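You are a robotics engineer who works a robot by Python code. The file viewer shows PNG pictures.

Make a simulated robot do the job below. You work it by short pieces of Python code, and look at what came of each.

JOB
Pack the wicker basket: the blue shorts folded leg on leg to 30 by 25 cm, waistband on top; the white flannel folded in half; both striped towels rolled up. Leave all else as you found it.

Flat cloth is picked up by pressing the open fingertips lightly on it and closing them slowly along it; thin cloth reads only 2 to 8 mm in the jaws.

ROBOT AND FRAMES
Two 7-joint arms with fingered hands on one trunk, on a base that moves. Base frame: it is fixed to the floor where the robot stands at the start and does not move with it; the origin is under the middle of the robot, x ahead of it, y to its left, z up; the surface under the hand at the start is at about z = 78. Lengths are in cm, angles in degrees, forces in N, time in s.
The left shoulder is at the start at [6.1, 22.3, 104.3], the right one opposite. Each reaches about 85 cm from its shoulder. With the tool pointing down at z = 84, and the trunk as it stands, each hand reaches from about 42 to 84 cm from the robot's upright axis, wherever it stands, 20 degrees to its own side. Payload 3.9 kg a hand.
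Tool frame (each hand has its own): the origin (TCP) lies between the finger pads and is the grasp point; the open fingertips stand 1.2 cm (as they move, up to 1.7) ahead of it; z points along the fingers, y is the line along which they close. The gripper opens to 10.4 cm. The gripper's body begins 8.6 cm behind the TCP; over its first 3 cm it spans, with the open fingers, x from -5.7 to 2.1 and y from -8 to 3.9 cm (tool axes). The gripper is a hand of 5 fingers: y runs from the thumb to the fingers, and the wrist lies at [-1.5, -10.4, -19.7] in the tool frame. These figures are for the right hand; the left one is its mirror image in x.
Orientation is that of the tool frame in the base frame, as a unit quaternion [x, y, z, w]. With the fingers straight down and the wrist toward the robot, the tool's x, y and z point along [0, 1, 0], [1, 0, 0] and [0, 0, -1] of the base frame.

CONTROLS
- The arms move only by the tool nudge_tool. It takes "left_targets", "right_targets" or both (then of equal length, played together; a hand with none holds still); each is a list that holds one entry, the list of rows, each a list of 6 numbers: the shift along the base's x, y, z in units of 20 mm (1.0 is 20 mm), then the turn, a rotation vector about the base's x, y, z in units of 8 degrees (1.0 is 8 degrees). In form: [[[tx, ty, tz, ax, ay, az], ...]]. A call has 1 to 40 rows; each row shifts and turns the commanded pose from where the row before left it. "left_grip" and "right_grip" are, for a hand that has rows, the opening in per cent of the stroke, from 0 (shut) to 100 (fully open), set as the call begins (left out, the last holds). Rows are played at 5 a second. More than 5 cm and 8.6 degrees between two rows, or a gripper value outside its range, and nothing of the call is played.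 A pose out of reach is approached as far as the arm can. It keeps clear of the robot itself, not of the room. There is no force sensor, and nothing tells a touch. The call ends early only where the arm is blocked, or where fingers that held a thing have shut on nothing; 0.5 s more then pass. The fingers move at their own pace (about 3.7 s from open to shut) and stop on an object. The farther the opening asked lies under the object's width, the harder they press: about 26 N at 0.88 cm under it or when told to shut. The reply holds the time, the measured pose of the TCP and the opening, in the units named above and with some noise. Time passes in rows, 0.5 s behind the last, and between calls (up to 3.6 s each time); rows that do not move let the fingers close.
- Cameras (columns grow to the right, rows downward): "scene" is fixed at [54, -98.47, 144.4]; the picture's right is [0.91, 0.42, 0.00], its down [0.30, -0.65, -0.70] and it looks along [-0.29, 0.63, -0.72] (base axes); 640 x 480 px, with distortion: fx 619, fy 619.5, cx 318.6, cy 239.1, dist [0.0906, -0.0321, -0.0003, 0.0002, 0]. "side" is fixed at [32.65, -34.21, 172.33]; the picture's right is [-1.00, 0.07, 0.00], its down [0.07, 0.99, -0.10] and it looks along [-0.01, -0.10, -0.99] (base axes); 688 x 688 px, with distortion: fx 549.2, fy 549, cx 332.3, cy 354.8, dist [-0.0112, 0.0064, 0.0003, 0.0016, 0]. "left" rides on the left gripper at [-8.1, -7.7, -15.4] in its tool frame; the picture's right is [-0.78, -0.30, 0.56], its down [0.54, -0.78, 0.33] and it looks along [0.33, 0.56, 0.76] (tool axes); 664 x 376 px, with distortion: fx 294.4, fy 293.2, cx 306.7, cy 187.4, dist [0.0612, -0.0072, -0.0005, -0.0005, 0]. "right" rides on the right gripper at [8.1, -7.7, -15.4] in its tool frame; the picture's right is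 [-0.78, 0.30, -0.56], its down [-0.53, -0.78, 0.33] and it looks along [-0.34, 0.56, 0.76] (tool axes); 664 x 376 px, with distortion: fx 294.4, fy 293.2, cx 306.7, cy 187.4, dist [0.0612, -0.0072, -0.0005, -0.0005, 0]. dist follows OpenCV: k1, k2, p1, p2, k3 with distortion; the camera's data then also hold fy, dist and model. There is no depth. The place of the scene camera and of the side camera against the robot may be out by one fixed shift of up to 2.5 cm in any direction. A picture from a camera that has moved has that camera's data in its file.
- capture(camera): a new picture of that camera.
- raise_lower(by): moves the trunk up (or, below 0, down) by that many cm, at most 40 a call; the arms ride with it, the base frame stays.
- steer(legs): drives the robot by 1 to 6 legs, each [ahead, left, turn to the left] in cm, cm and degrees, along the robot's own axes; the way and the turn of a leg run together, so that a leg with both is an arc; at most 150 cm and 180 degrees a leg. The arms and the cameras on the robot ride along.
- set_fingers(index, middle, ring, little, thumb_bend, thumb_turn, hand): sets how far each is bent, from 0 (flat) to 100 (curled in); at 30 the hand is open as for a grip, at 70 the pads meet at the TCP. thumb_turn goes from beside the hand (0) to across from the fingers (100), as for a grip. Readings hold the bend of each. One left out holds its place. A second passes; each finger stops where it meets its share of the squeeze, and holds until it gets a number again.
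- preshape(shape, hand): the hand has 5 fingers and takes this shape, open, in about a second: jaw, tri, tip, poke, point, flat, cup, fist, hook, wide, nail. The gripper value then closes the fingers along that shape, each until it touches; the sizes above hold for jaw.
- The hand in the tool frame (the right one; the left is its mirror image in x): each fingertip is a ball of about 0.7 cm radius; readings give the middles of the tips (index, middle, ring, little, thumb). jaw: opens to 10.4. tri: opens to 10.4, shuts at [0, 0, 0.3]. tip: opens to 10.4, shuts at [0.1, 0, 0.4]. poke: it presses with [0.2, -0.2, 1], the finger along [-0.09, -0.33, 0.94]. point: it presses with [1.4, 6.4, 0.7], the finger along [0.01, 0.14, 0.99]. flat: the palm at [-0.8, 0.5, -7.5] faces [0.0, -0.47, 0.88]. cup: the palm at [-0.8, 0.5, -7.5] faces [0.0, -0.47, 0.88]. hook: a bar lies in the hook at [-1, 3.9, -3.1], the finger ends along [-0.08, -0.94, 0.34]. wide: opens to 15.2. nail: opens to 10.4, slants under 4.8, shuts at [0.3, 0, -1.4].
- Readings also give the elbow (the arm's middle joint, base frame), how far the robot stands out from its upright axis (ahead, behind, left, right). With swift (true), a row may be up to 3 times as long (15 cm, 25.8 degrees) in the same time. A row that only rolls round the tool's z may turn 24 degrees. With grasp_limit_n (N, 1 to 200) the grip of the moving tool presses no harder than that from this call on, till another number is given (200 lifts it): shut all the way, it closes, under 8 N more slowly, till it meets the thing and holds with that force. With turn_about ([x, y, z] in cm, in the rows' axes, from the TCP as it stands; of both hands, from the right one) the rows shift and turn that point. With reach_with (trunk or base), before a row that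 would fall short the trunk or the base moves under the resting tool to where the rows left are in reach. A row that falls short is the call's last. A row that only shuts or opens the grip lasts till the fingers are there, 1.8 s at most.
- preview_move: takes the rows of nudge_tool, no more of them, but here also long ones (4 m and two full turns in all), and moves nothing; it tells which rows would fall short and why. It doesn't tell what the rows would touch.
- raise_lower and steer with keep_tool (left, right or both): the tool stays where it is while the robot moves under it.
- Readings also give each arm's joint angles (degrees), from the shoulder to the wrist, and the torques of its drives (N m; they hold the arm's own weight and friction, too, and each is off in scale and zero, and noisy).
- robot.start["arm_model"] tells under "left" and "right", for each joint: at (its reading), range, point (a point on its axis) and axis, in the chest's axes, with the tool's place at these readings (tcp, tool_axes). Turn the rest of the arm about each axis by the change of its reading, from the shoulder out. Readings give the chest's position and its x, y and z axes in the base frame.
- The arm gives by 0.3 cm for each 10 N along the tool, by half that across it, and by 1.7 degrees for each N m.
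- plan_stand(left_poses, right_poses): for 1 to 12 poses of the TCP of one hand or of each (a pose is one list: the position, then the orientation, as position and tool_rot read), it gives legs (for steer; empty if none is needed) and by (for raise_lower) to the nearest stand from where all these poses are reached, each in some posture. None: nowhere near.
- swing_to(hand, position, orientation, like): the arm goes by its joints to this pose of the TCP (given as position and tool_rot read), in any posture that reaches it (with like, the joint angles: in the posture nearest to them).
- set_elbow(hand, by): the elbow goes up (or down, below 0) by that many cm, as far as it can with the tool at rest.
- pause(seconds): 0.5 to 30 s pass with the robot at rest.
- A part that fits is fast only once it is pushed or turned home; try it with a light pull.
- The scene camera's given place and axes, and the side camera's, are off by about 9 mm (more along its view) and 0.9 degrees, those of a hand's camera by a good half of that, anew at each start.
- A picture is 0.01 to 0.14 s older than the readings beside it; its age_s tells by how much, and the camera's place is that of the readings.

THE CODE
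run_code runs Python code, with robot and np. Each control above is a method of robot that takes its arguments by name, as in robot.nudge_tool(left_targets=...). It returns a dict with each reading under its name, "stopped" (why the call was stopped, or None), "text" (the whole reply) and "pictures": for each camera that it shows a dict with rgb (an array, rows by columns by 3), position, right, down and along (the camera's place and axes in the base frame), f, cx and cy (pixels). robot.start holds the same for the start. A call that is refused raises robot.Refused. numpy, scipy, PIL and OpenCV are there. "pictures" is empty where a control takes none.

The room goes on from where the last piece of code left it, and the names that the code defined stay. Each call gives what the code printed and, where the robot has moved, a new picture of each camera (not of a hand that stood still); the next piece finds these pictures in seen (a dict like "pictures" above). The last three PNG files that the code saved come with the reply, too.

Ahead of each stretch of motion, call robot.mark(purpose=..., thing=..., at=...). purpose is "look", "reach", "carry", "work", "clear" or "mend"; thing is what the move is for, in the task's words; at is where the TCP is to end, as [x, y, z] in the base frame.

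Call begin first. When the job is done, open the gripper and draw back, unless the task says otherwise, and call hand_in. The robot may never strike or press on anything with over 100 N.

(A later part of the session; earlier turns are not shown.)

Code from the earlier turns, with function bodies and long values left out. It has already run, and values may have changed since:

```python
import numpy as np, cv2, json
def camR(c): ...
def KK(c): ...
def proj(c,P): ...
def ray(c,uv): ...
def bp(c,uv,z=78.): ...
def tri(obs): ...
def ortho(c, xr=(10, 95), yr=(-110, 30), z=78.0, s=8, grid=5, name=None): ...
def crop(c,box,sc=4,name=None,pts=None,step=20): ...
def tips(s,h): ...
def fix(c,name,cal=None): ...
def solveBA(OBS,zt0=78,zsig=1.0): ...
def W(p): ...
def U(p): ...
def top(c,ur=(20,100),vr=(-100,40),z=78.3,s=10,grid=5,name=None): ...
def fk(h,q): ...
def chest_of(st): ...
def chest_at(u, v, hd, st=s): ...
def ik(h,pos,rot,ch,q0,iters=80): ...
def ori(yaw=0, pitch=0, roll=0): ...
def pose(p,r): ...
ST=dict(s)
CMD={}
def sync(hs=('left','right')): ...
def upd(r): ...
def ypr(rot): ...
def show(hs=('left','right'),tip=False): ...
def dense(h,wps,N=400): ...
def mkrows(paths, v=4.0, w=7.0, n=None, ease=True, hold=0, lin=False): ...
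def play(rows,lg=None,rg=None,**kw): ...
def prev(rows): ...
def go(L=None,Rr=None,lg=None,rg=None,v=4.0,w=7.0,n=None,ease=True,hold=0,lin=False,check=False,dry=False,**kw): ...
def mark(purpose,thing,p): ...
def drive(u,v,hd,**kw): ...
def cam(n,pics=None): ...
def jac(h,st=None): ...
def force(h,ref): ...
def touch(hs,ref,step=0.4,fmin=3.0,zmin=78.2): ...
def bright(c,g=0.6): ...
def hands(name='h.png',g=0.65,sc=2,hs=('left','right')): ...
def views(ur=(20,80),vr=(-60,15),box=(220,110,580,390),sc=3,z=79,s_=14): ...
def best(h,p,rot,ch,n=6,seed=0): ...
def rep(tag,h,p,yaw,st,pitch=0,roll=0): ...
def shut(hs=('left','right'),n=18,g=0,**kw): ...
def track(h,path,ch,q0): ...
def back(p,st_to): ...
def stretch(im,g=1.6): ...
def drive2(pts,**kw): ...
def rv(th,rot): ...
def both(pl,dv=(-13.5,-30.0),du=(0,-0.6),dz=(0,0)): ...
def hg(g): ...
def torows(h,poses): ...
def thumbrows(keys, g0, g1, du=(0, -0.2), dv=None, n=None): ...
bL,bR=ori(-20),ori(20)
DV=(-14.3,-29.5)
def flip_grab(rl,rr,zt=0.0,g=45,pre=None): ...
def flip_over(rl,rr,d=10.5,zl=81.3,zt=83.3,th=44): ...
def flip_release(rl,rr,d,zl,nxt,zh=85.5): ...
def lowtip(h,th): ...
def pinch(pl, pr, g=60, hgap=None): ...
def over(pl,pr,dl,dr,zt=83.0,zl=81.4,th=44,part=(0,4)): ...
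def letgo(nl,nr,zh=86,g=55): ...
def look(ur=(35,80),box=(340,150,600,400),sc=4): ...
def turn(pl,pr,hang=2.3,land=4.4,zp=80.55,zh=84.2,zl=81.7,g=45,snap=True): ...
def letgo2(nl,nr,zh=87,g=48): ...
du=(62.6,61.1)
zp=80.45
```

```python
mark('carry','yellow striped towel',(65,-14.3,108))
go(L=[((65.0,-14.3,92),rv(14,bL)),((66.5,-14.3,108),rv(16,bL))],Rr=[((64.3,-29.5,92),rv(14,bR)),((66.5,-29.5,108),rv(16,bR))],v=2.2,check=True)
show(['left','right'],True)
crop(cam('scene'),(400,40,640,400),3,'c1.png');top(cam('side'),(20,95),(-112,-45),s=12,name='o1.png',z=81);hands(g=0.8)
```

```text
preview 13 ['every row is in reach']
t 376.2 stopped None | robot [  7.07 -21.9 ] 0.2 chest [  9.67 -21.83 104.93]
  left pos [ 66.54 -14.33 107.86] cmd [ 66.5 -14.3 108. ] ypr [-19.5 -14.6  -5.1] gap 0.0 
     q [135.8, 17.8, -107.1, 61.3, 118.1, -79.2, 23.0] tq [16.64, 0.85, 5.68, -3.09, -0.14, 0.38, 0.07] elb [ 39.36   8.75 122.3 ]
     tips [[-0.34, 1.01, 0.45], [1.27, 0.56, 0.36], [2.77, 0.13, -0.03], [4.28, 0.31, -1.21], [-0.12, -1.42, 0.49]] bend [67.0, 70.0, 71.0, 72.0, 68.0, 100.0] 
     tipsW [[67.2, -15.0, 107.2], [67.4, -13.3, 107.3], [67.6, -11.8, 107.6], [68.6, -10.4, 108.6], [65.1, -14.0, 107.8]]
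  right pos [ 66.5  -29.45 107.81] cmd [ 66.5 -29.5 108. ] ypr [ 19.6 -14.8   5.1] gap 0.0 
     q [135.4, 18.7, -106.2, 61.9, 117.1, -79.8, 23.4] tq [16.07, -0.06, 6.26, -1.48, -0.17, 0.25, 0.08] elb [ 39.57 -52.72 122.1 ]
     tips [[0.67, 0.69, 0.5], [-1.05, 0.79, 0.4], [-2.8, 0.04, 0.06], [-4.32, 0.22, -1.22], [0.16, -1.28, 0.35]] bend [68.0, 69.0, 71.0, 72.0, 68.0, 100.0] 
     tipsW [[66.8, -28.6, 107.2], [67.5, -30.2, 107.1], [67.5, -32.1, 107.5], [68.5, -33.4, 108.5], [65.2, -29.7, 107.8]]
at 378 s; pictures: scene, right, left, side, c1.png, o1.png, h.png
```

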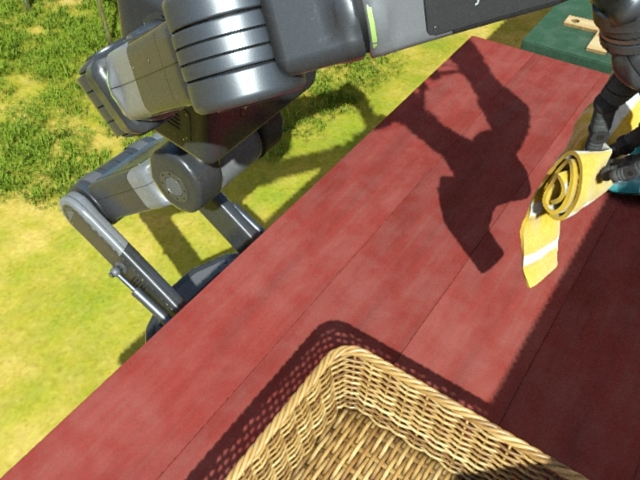

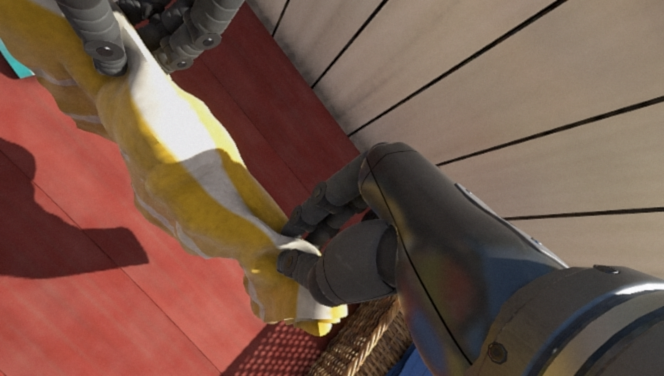

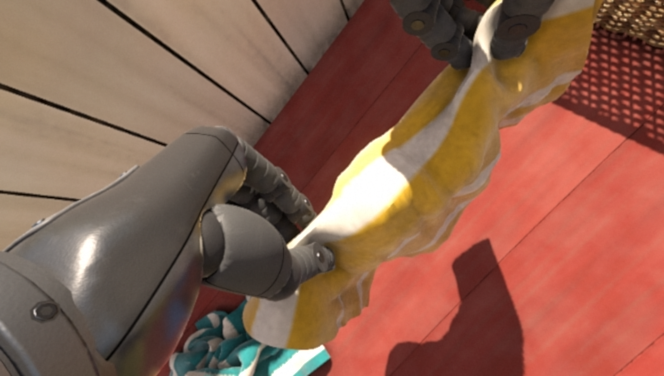

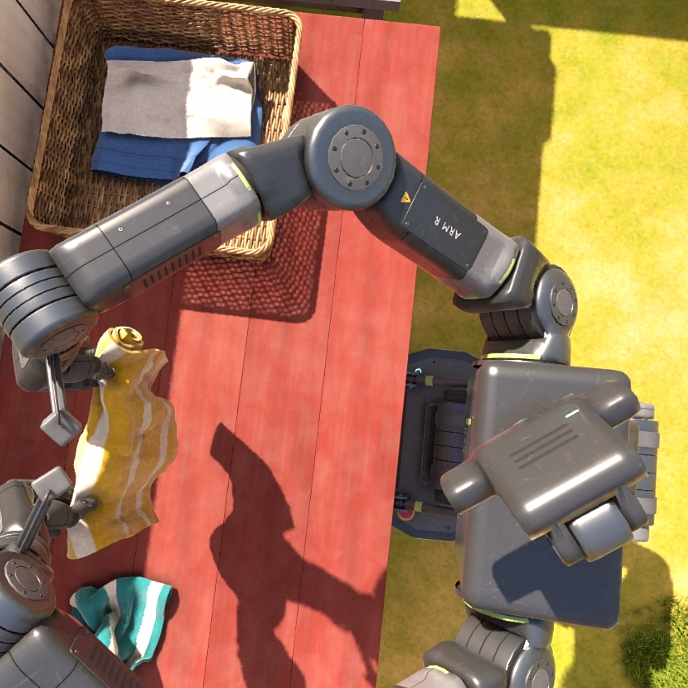

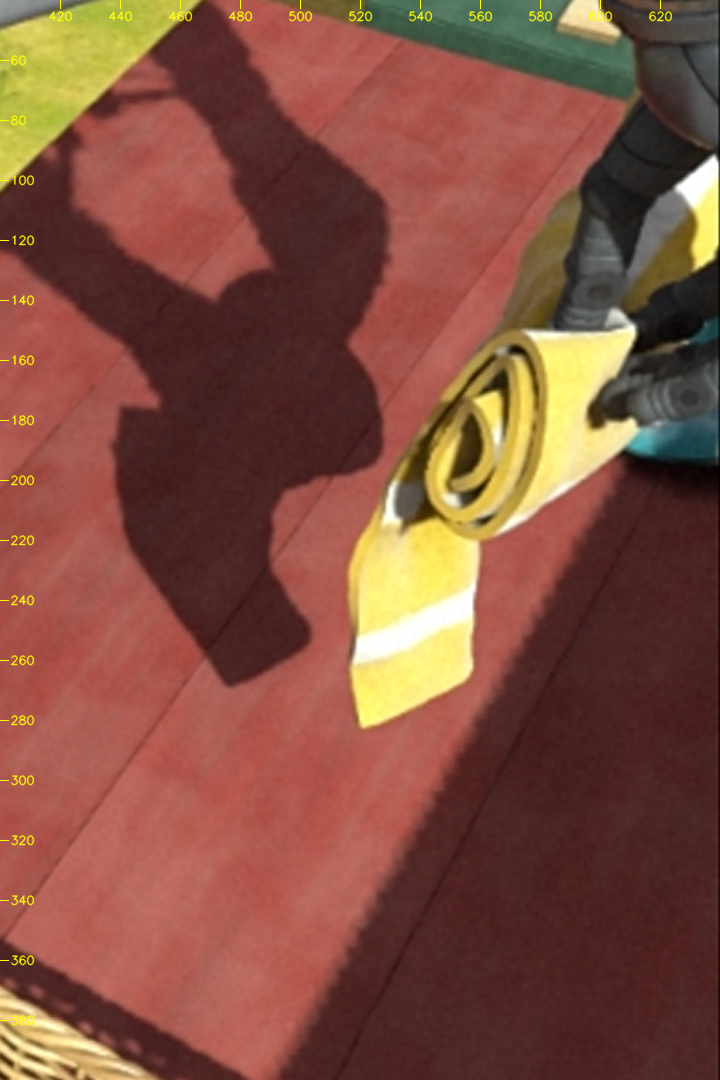

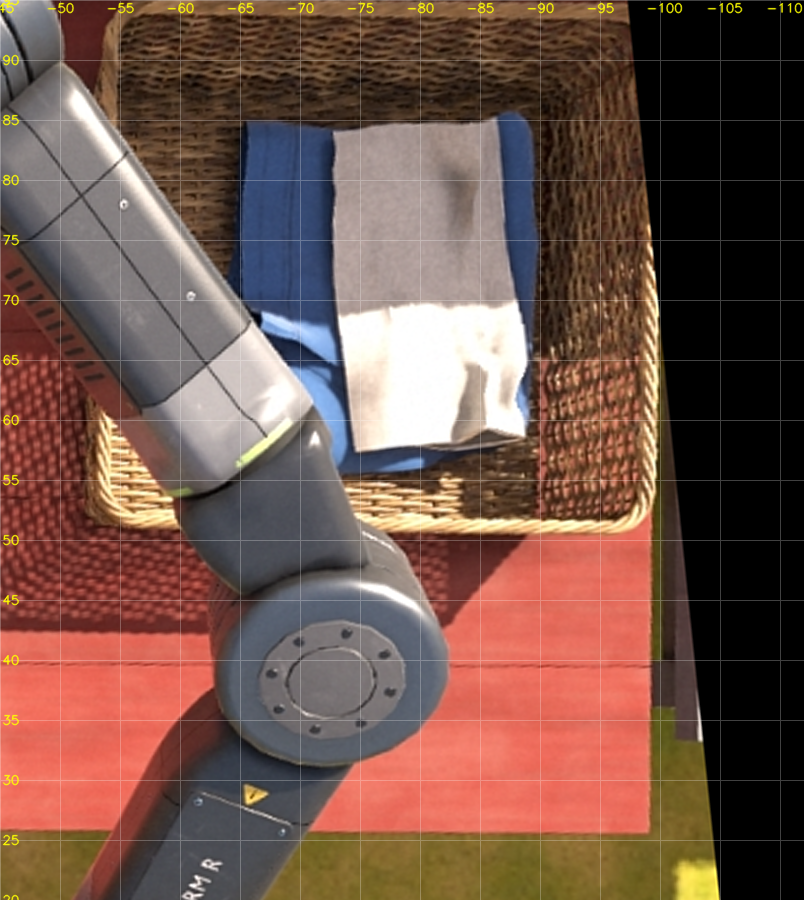

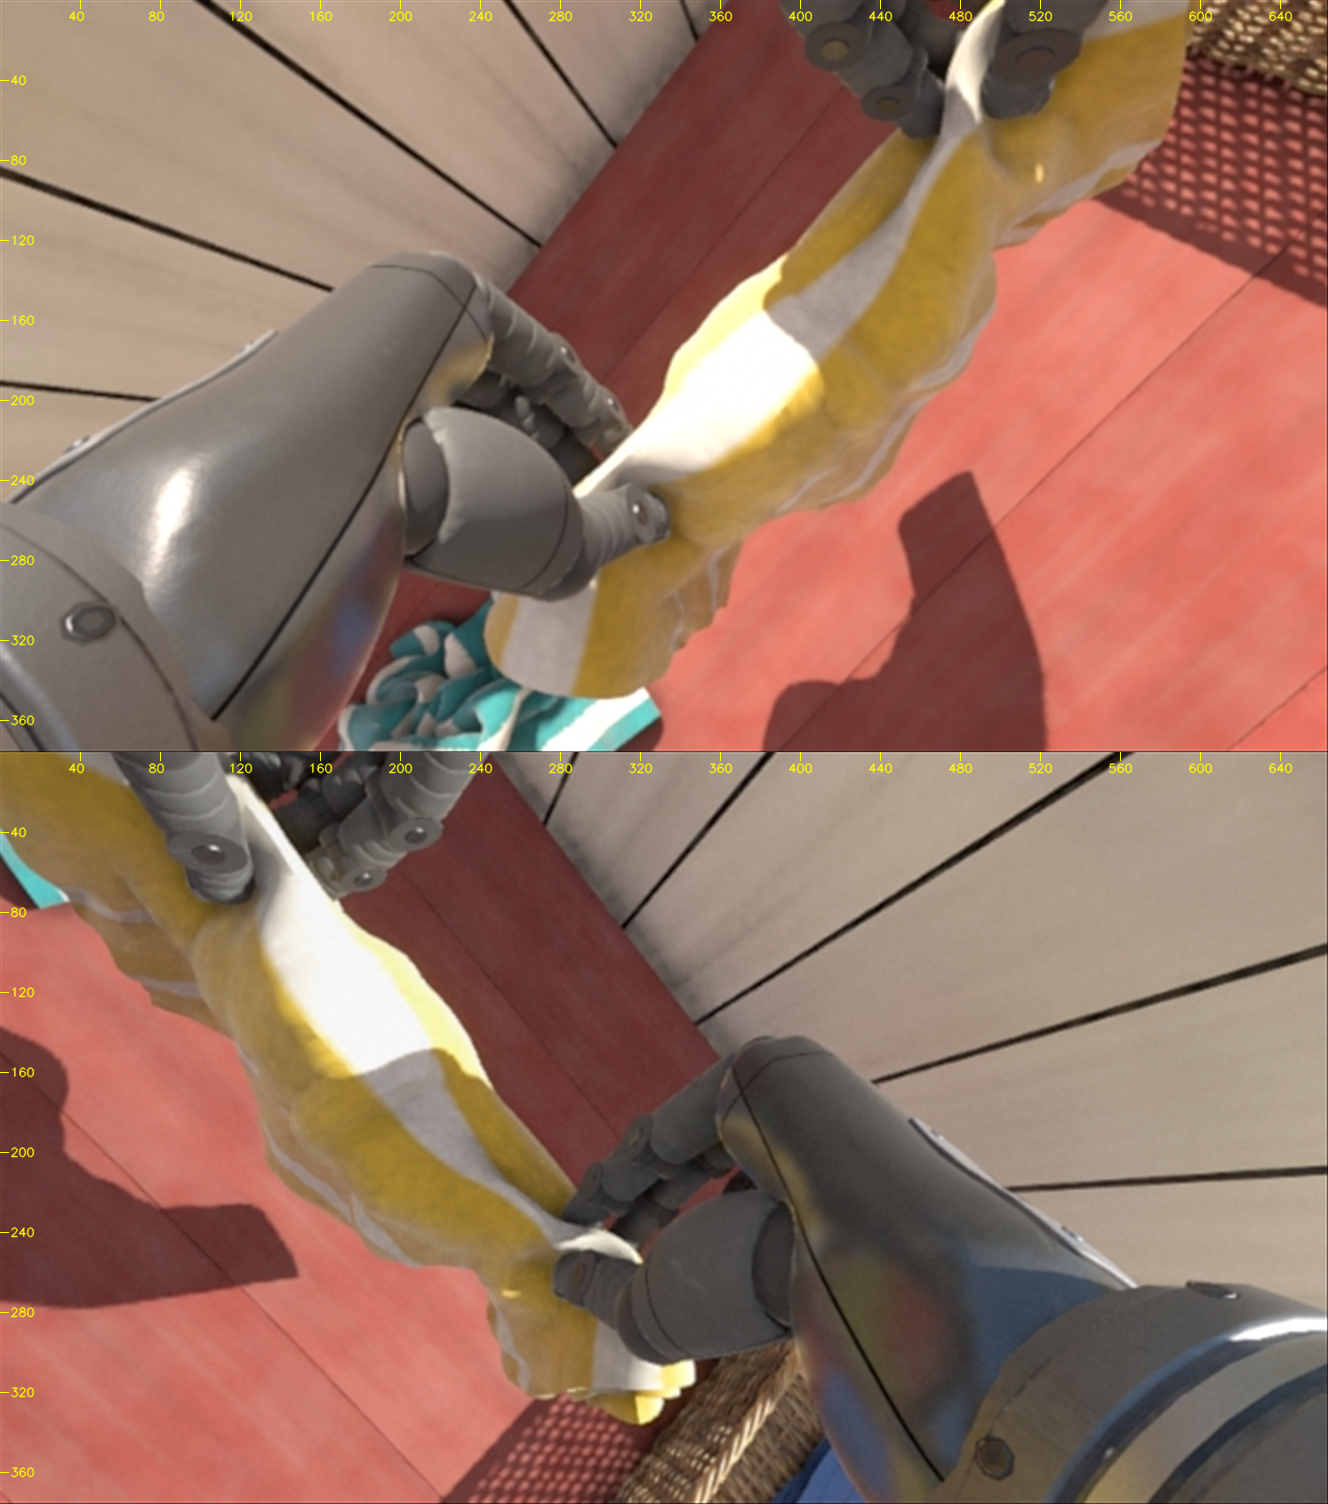

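```python
cs,cd=cam('scene'),cam('side')
crop(cd,(40,300,240,580),4,'a.png')
for a,b in [((520,282),(165,351)),((557,264),(160,382)),((560,219),(135,345))]:
    P,e=tri([(cs,a),(cd,b)]);print(U(P).round(1),np.round(e,2))
```

```text
[ 63.9 -34.1  90.6] [0.19 0.19]
[ 65.4 -29.   89.9] [0.95 0.95]
[ 65.1 -33.6 101. ] [0.14 0.14]
at 378 s; pictures: a.png
```

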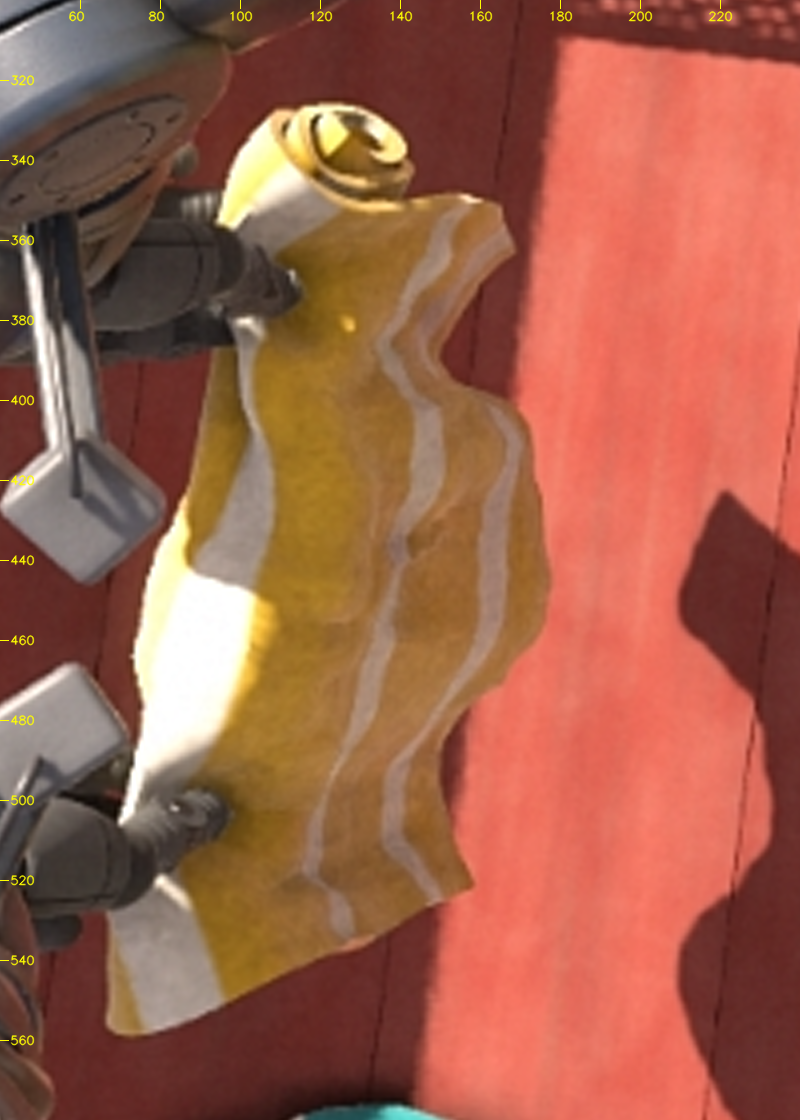

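```python
print([ (k,ST[k]) for k in ST if 'stand' in k])
mark('carry','yellow striped towel',(66.5,-71.3,110.5))
go(L=[((68.5,-14.3,110.5),rv(8,bL))],Rr=[((68.5,-29.5,110.5),rv(8,bR))],v=2,check=True)
drive(5.0,-71.3,0)
show(['left','right'],True)
crop(cam('scene'),(200,120,640,480),2,'c1.png');top(cam('side'),(40,95),(-100,-45),s=14,name='o1.png',z=81);hands(g=0.8)
```

```text
[('stands out', [66.0, 42.0, 38.0, 39.0])]
preview 2 ['every row is in reach']
t 382.5 stopped None | robot [  4.95 -71.74] -0.5 chest [  7.42 -71.86 104.93]
  left pos [ 66.41 -65.05 110.36] cmd [ 66.41 -65.05 110.36] ypr [-20.4  -7.5  -2.7] gap 0.0 
     q [137.5, 17.7, -106.4, 60.7, 114.0, -75.5, 22.6] tq [16.74, -0.48, 5.64, -3.16, -0.21, 0.56, 0.12] elb [ 36.96 -41.82 123.1 ]
     tips [[-0.22, 1.13, 0.37], [1.28, 0.6, 0.54], [2.77, 0.13, -0.03], [4.34, 0.23, -1.2], [-0.04, -1.26, 0.38]] bend [66.0, 70.0, 71.0, 72.0, 68.0, 100.0] 
     tipsW [[67.3, -65.7, 109.9], [67.3, -64.1, 109.7], [67.5, -62.5, 110.2], [68.3, -61.1, 111.3], [65.2, -64.6, 110.1]]
  right pos [ 66.18 -80.15 110.31] cmd [ 66.18 -80.15 110.31] ypr [19.2 -7.5  2.6] gap 0.0 
     q [137.1, 18.7, -105.5, 61.5, 113.0, -75.8, 23.0] tq [16.01, 0.16, 6.03, -1.57, -0.36, 0.44, 0.01] elb [  36.43 -103.22  122.9 ]
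     tips [[0.78, 0.69, 0.52], [-1.05, 0.79, 0.4], [-2.8, 0.04, 0.06], [-4.32, 0.22, -1.22], [0.16, -1.28, 0.35]] bend [68.0, 69.0, 71.0, 72.0, 68.0, 100.0] 
     tipsW [[66.5, -79.2, 109.7], [67.2, -80.9, 109.8], [67.1, -82.8, 110.1], [68.0, -84.2, 111.3], [64.9, -80.4, 110.1]]
at 384 s; pictures: scene, right, left, side, c1.png, o1.png, h.png
```

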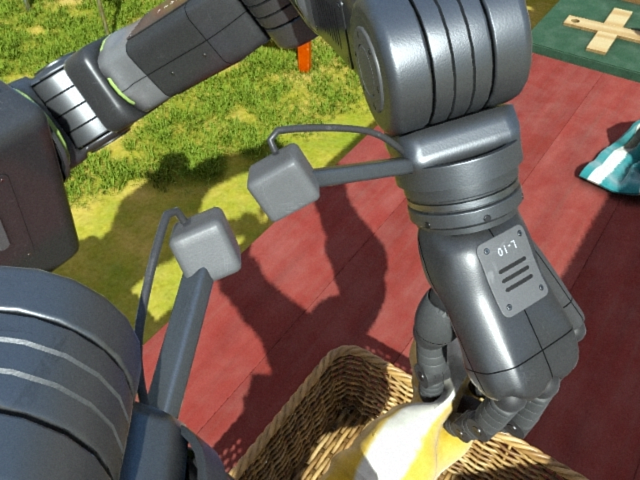

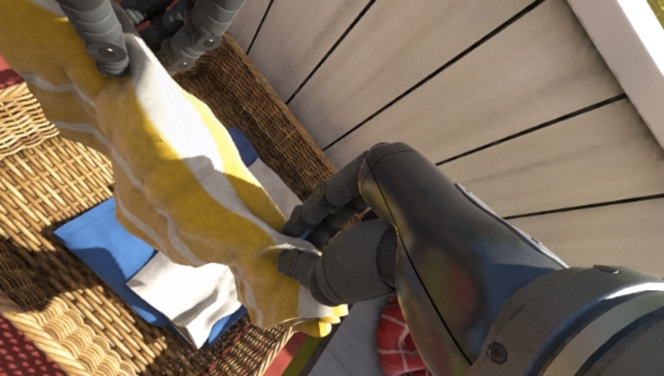

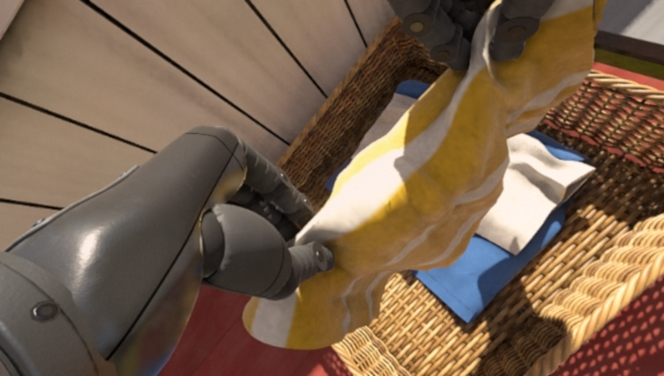

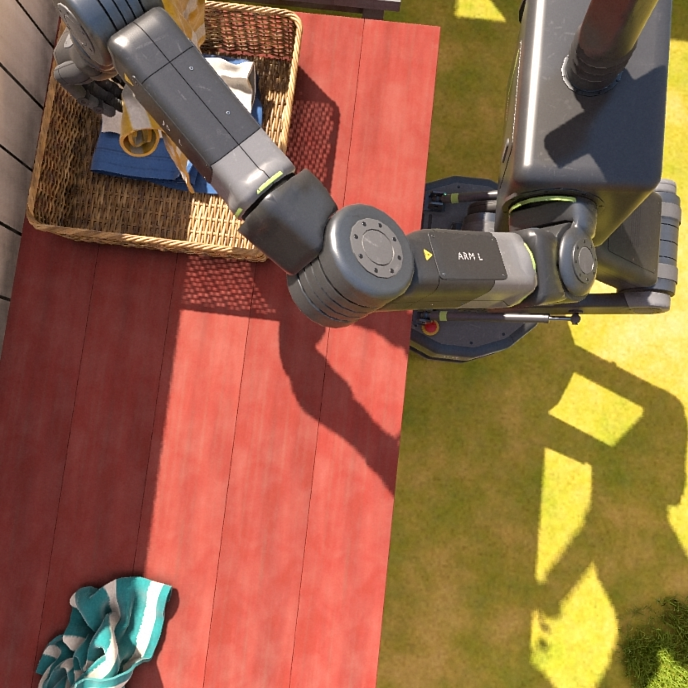

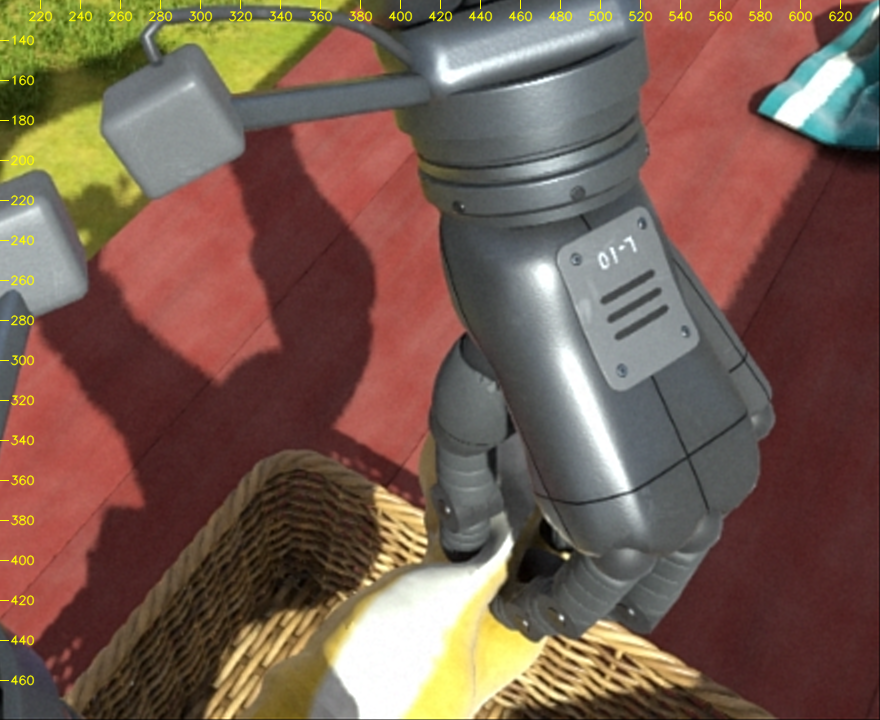

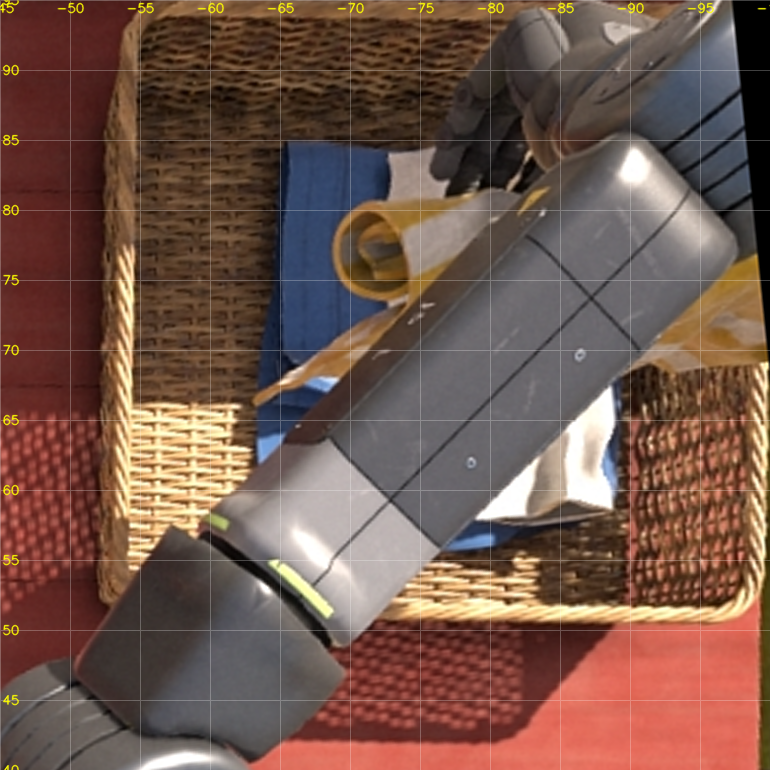

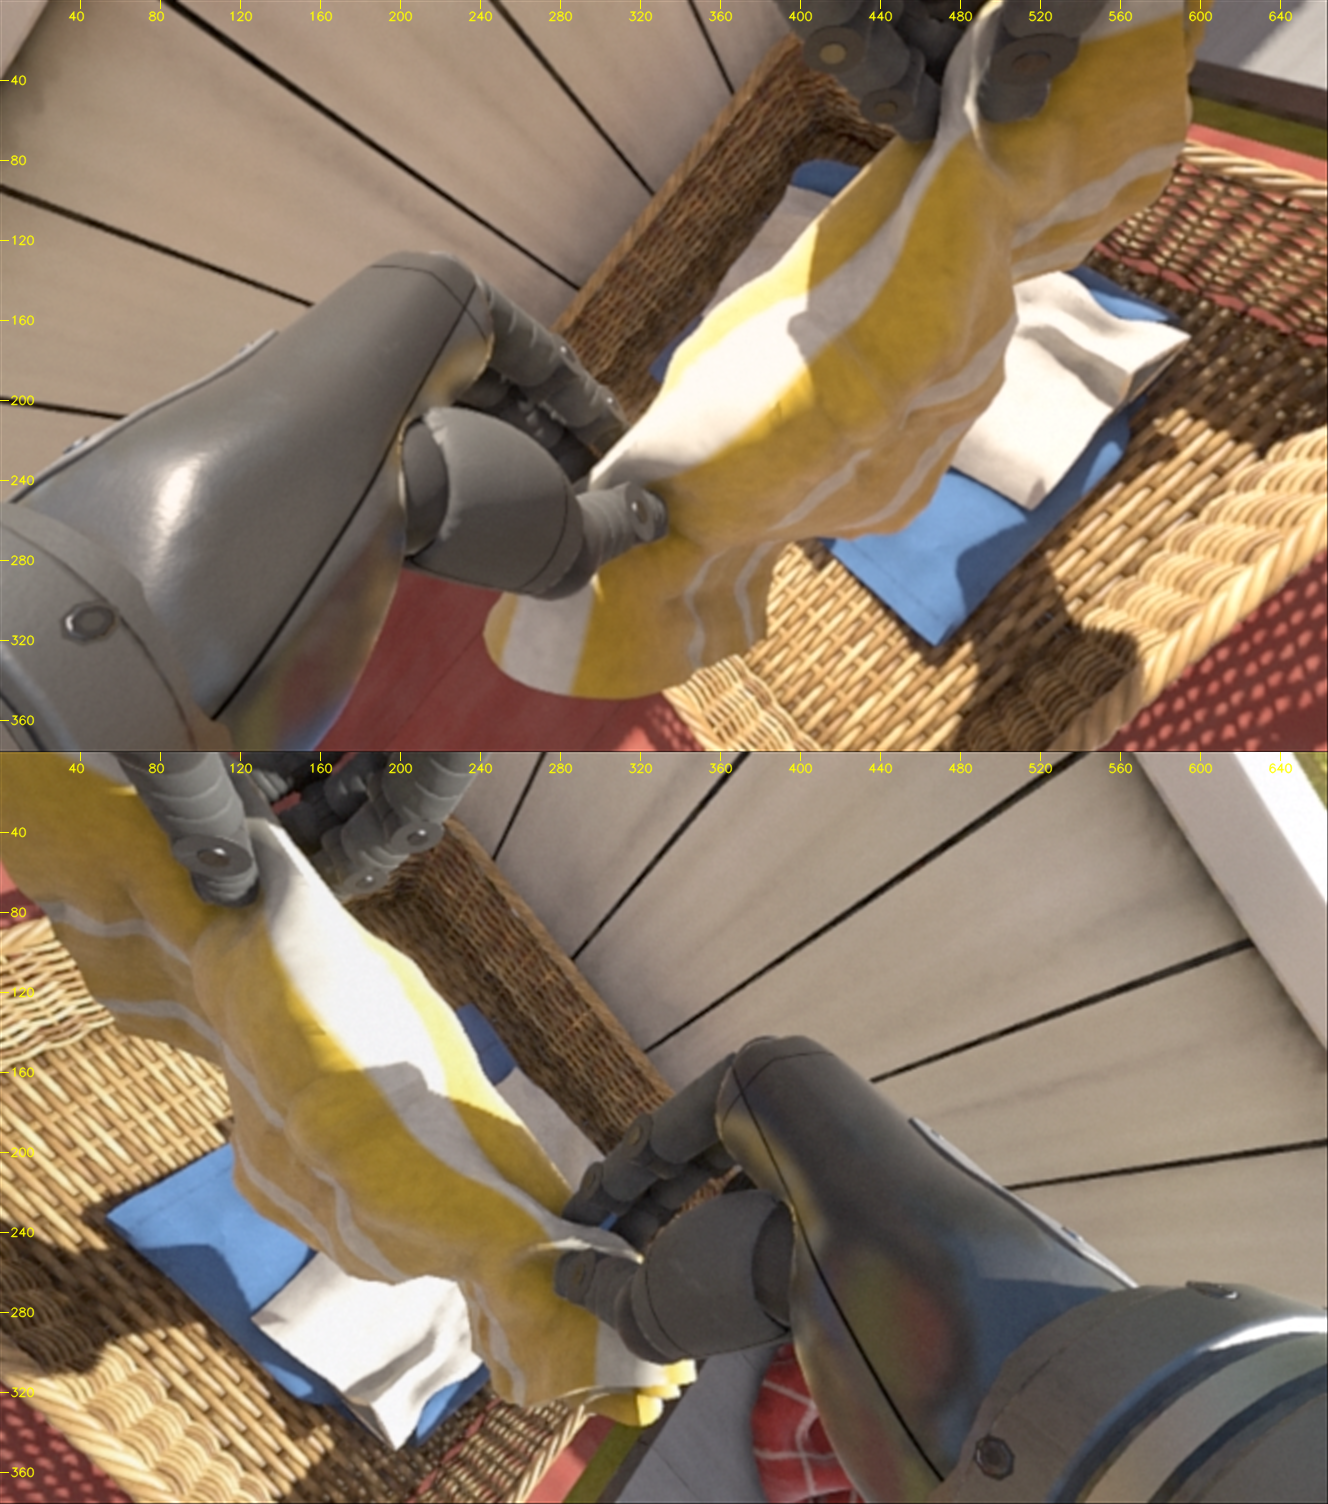

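```python
cl,cr=cam('left'),cam('right')
for a,b in [((467,322),(54,233)),((517,254),(126,283)),((595,168),(199,349)),((417,267),(116,196))]:
    P,e=tri([(cl,a),(cr,b)]);print(U(P).round(1),np.round(e,2))
top(bright(cl,0.8),(44,72),(-96,-50),s=18,name='a.png',z=79);top(bright(cr,0.8),(44,72),(-96,-50),s=18,name='b.png',z=79)
```

```text
[ 56.1 -64.5  80.2] [0.07 0.07]
[ 57.5 -74.7  84.6] [0.2 0.2]
[ 58.  -86.3  86.1] [0.23 0.23]
[ 63.1 -66.5  88.8] [0.32 0.32]
Traceback (most recent call last):
  File "code94", line 4, in <module>
    top(bright(cl,0.8),(44,72),(-96,-50),s=18,name='a.png',z=79);top(bright(cr,0.8),(44,72),(-96,-50),s=18,name='b.png',z=79)
    ~~~^^^^^^^^^^^^^^^^^^^^^^^^^^^^^^^^^^^^^^^^^^^^^^^^^^^^^^^^^
  File "code5", line 10, in top
    d=dict(c);d['position']=U(c['position'])
ValueError: dictionary update sequence element #0 has length 664; 2 is required
at 385 s; pictures: none, as the robot has not moved
```

```python
crop(cd,(170,20,320,210),6,'a.png')
crop(bright(cl,1.0),(400,100,664,376),4,'b.png');crop(bright(cr,1.0),(0,160,300,376),4,'c.png')
```

```text
at 385 s; pictures: a.png, b.png, c.png
```

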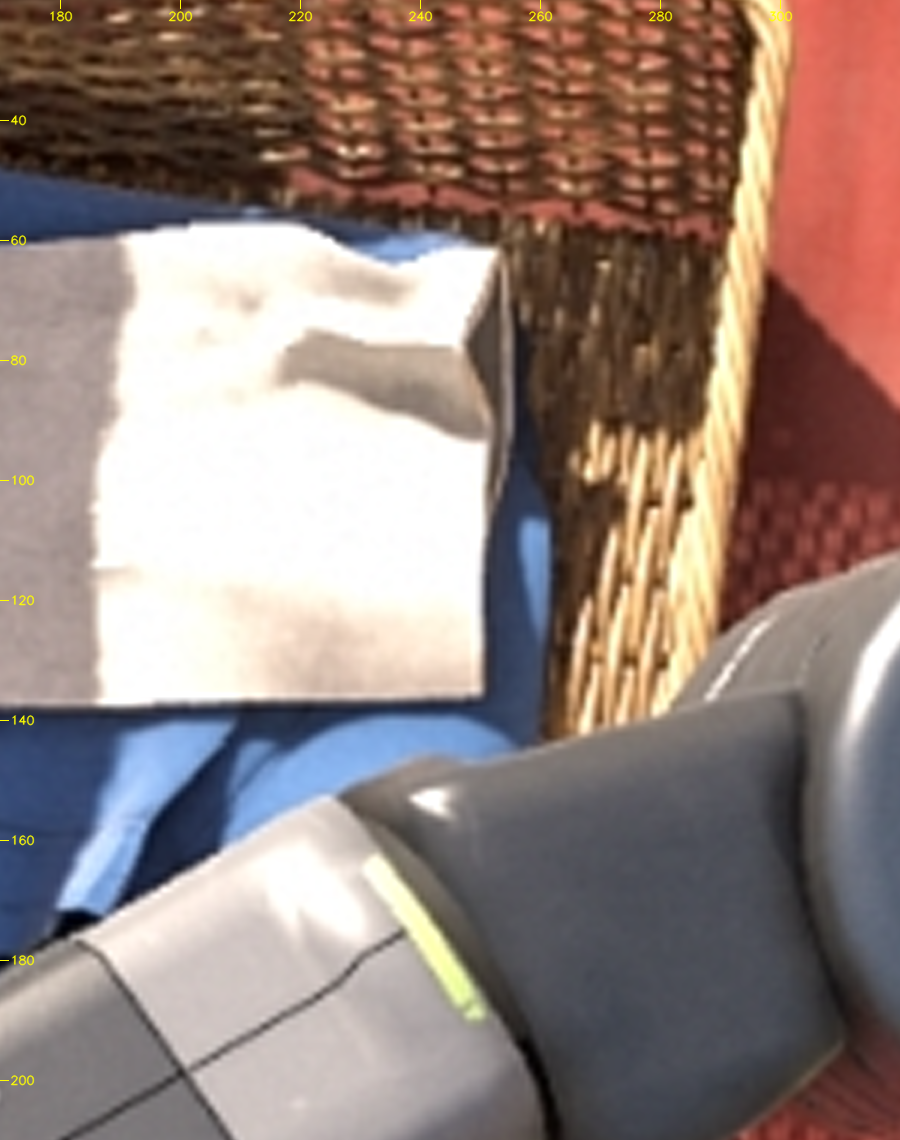

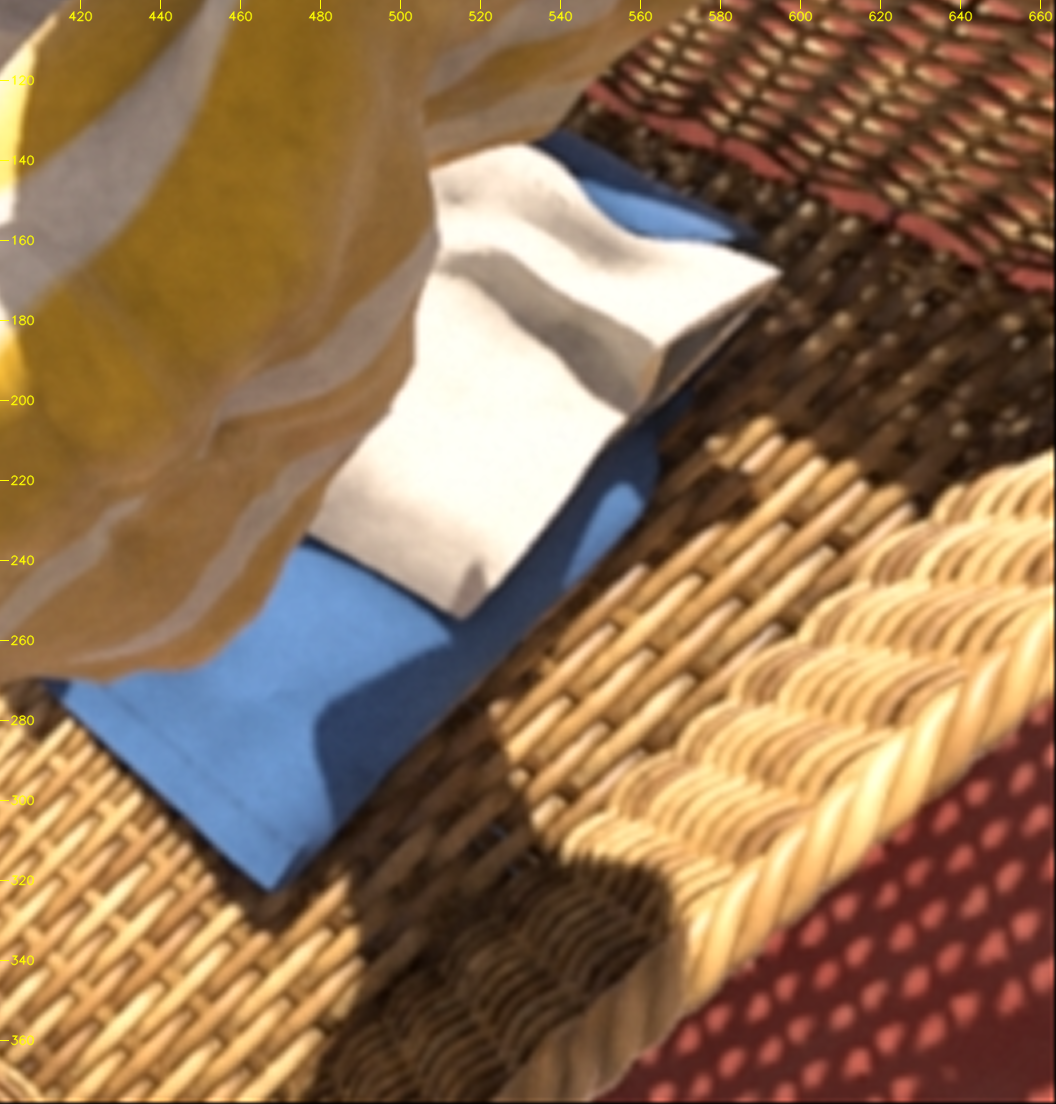

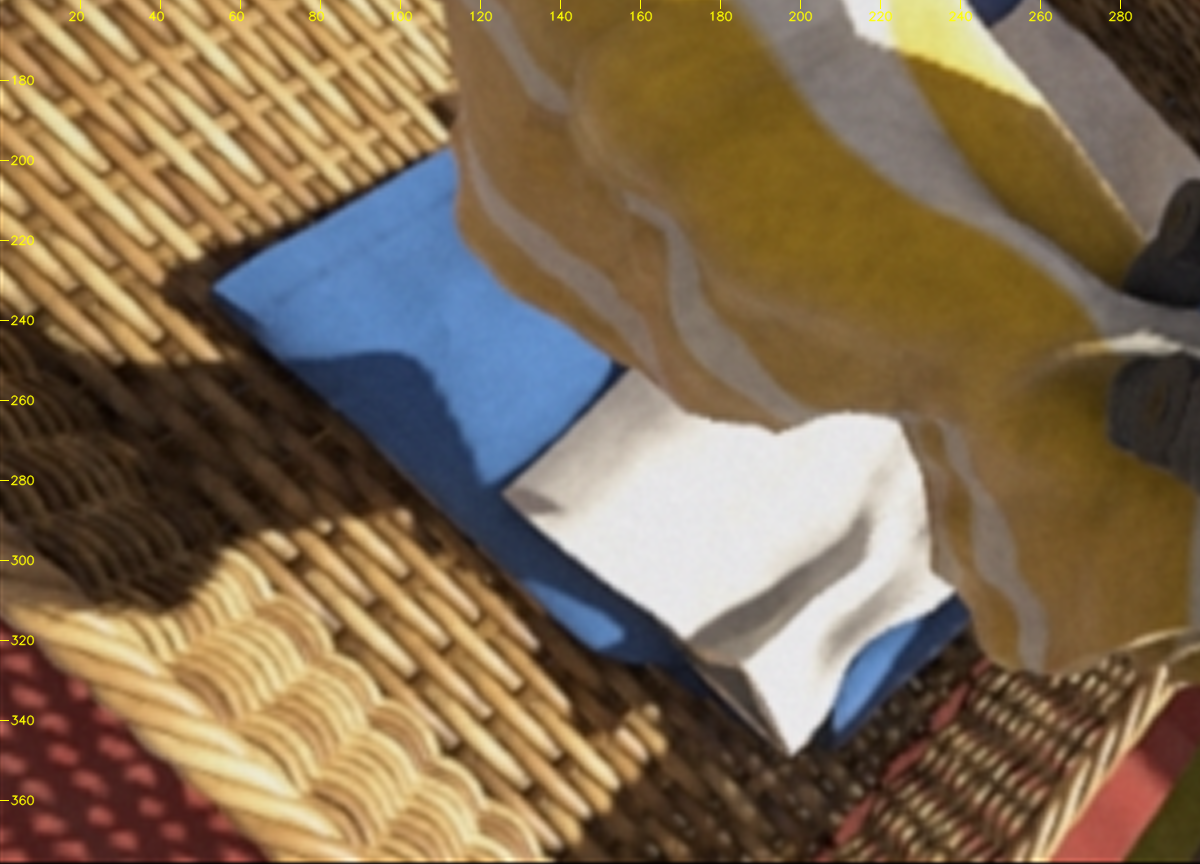

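```python
for a,b,d in [((515,254),(125.5,283),(250.5,136)),((595,167.5),(198,349),(253,61.5)),((564,187),(186,326),(247,77)),((557,204),(171,320),(251.5,93))]:
    for cc,p in((cl,a),(cr,b)):
        P,e=tri([(cc,p),(cd,d)]);print(U(P).round(1),np.round(e,2),end=' | ')
    print()
for p in [(540,310),(570,282),(600,260),(635,226)]: print(U(bp(cl,p,79)).round(1))
for p in [(565,352),(620,298),(664,255)]: print('rim',U(bp(cl,p,88.5)).round(1))
for p in [(560,128),(620,155),(664,172)]: print('right wall',U(bp(cl,p,79)).round(1))
```

```text
[ 57.4 -75.   80.4] [0.09 0.09] | [ 57.5 -74.6  80.8] [0.11 0.11] | 
[ 57.9 -87.1  83.7] [0.17 0.17] | [ 58.1 -86.9  83.7] [0.1 0.1] | 
[ 58.6 -83.7  84.1] [0.04 0.04] | [ 58.8 -83.6  84.1] [0.18 0.18] | 
[ 57.9 -82.4  81.6] [0.1 0.1] | [ 58.1 -82.1  81.9] [0.16 0.16] | 
[[ 51.8 -71.3  79. ]]
[[ 51.7 -76.   79. ]]
[[ 51.3 -80.   79. ]]
[[ 51.4 -85.1  79. ]]
rim [[ 50.  -69.4  88.5]]
rim [[ 50.1 -76.   88.5]]
rim [[ 50.2 -81.   88.5]]
right wall [[ 63.4 -91.9  79. ]]
right wall [[ 56.9 -91.6  79. ]]
right wall [[ 53.  -91.7  79. ]]
at 385 s; pictures: none, as the robot has not moved
```

```python
DVB=(-64.6,-79.8)
mark('carry','yellow striped towel',(56.3,-64.6,87.3))
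go(**both([(67.6,102,12),(65.2,97.3,14),(60.2,92.0,14),(56.3,87.3,14)],dv=DVB,du=(0,0),dz=(0,0.5)),v=2.2,check=True)
show(['left','right'],True)
crop(cam('scene'),(200,220,640,480),2,'c1.png');top(cam('side'),(40,95),(-100,-45),s=14,name='o1.png',z=81);hands(g=0.8)
```

```text
preview 15 ['every row is in reach']
t 388.8 stopped None | robot [  4.96 -71.76] -0.5 chest [  7.35 -71.99 104.97]
  left pos [ 56.23 -64.72  87.31] cmd [ 56.3 -64.6  87.3] ypr [-19.6 -13.1  -4.7] gap 0.0 
     q [129.2, 31.0, -119.6, 104.2, 94.7, -52.5, 53.2] tq [15.11, -0.3, 6.86, -2.07, -0.19, 0.24, 0.05] elb [ 37.15 -34.56 117.6 ]
     tips [[-0.17, 0.99, 0.41], [1.29, 0.6, 0.49], [2.77, 0.13, -0.03], [4.34, 0.23, -1.2], [-0.04, -1.26, 0.38]] bend [67.0, 70.0, 71.0, 72.0, 68.0, 100.0] 
     tipsW [[57.0, -65.2, 86.7], [57.1, -63.7, 86.6], [57.3, -62.2, 87.1], [58.2, -60.7, 88.1], [55.0, -64.3, 87.2]]
  right pos [ 56.24 -79.89  87.79] cmd [ 56.3 -79.8  87.8] ypr [ 19.4 -13.    5. ] gap 0.0 
     q [128.0, 31.4, -117.3, 103.5, 94.9, -53.9, 51.6] tq [13.82, -0.63, 7.36, -1.21, -0.35, 0.24, 0.03] elb [  36.58 -110.11  117.  ]
     tips [[0.75, 0.73, 0.54], [-1.05, 0.79, 0.4], [-2.8, 0.04, 0.06], [-4.32, 0.22, -1.22], [0.16, -1.28, 0.35]] bend [68.0, 69.0, 71.0, 72.0, 68.0, 100.0] 
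     tipsW [[56.5, -78.9, 87.2], [57.2, -80.6, 87.1], [57.2, -82.5, 87.5], [58.2, -83.9, 88.6], [54.9, -80.2, 87.8]]
at 389 s; pictures: scene, right, left, side, c1.png, o1.png, h.png
```

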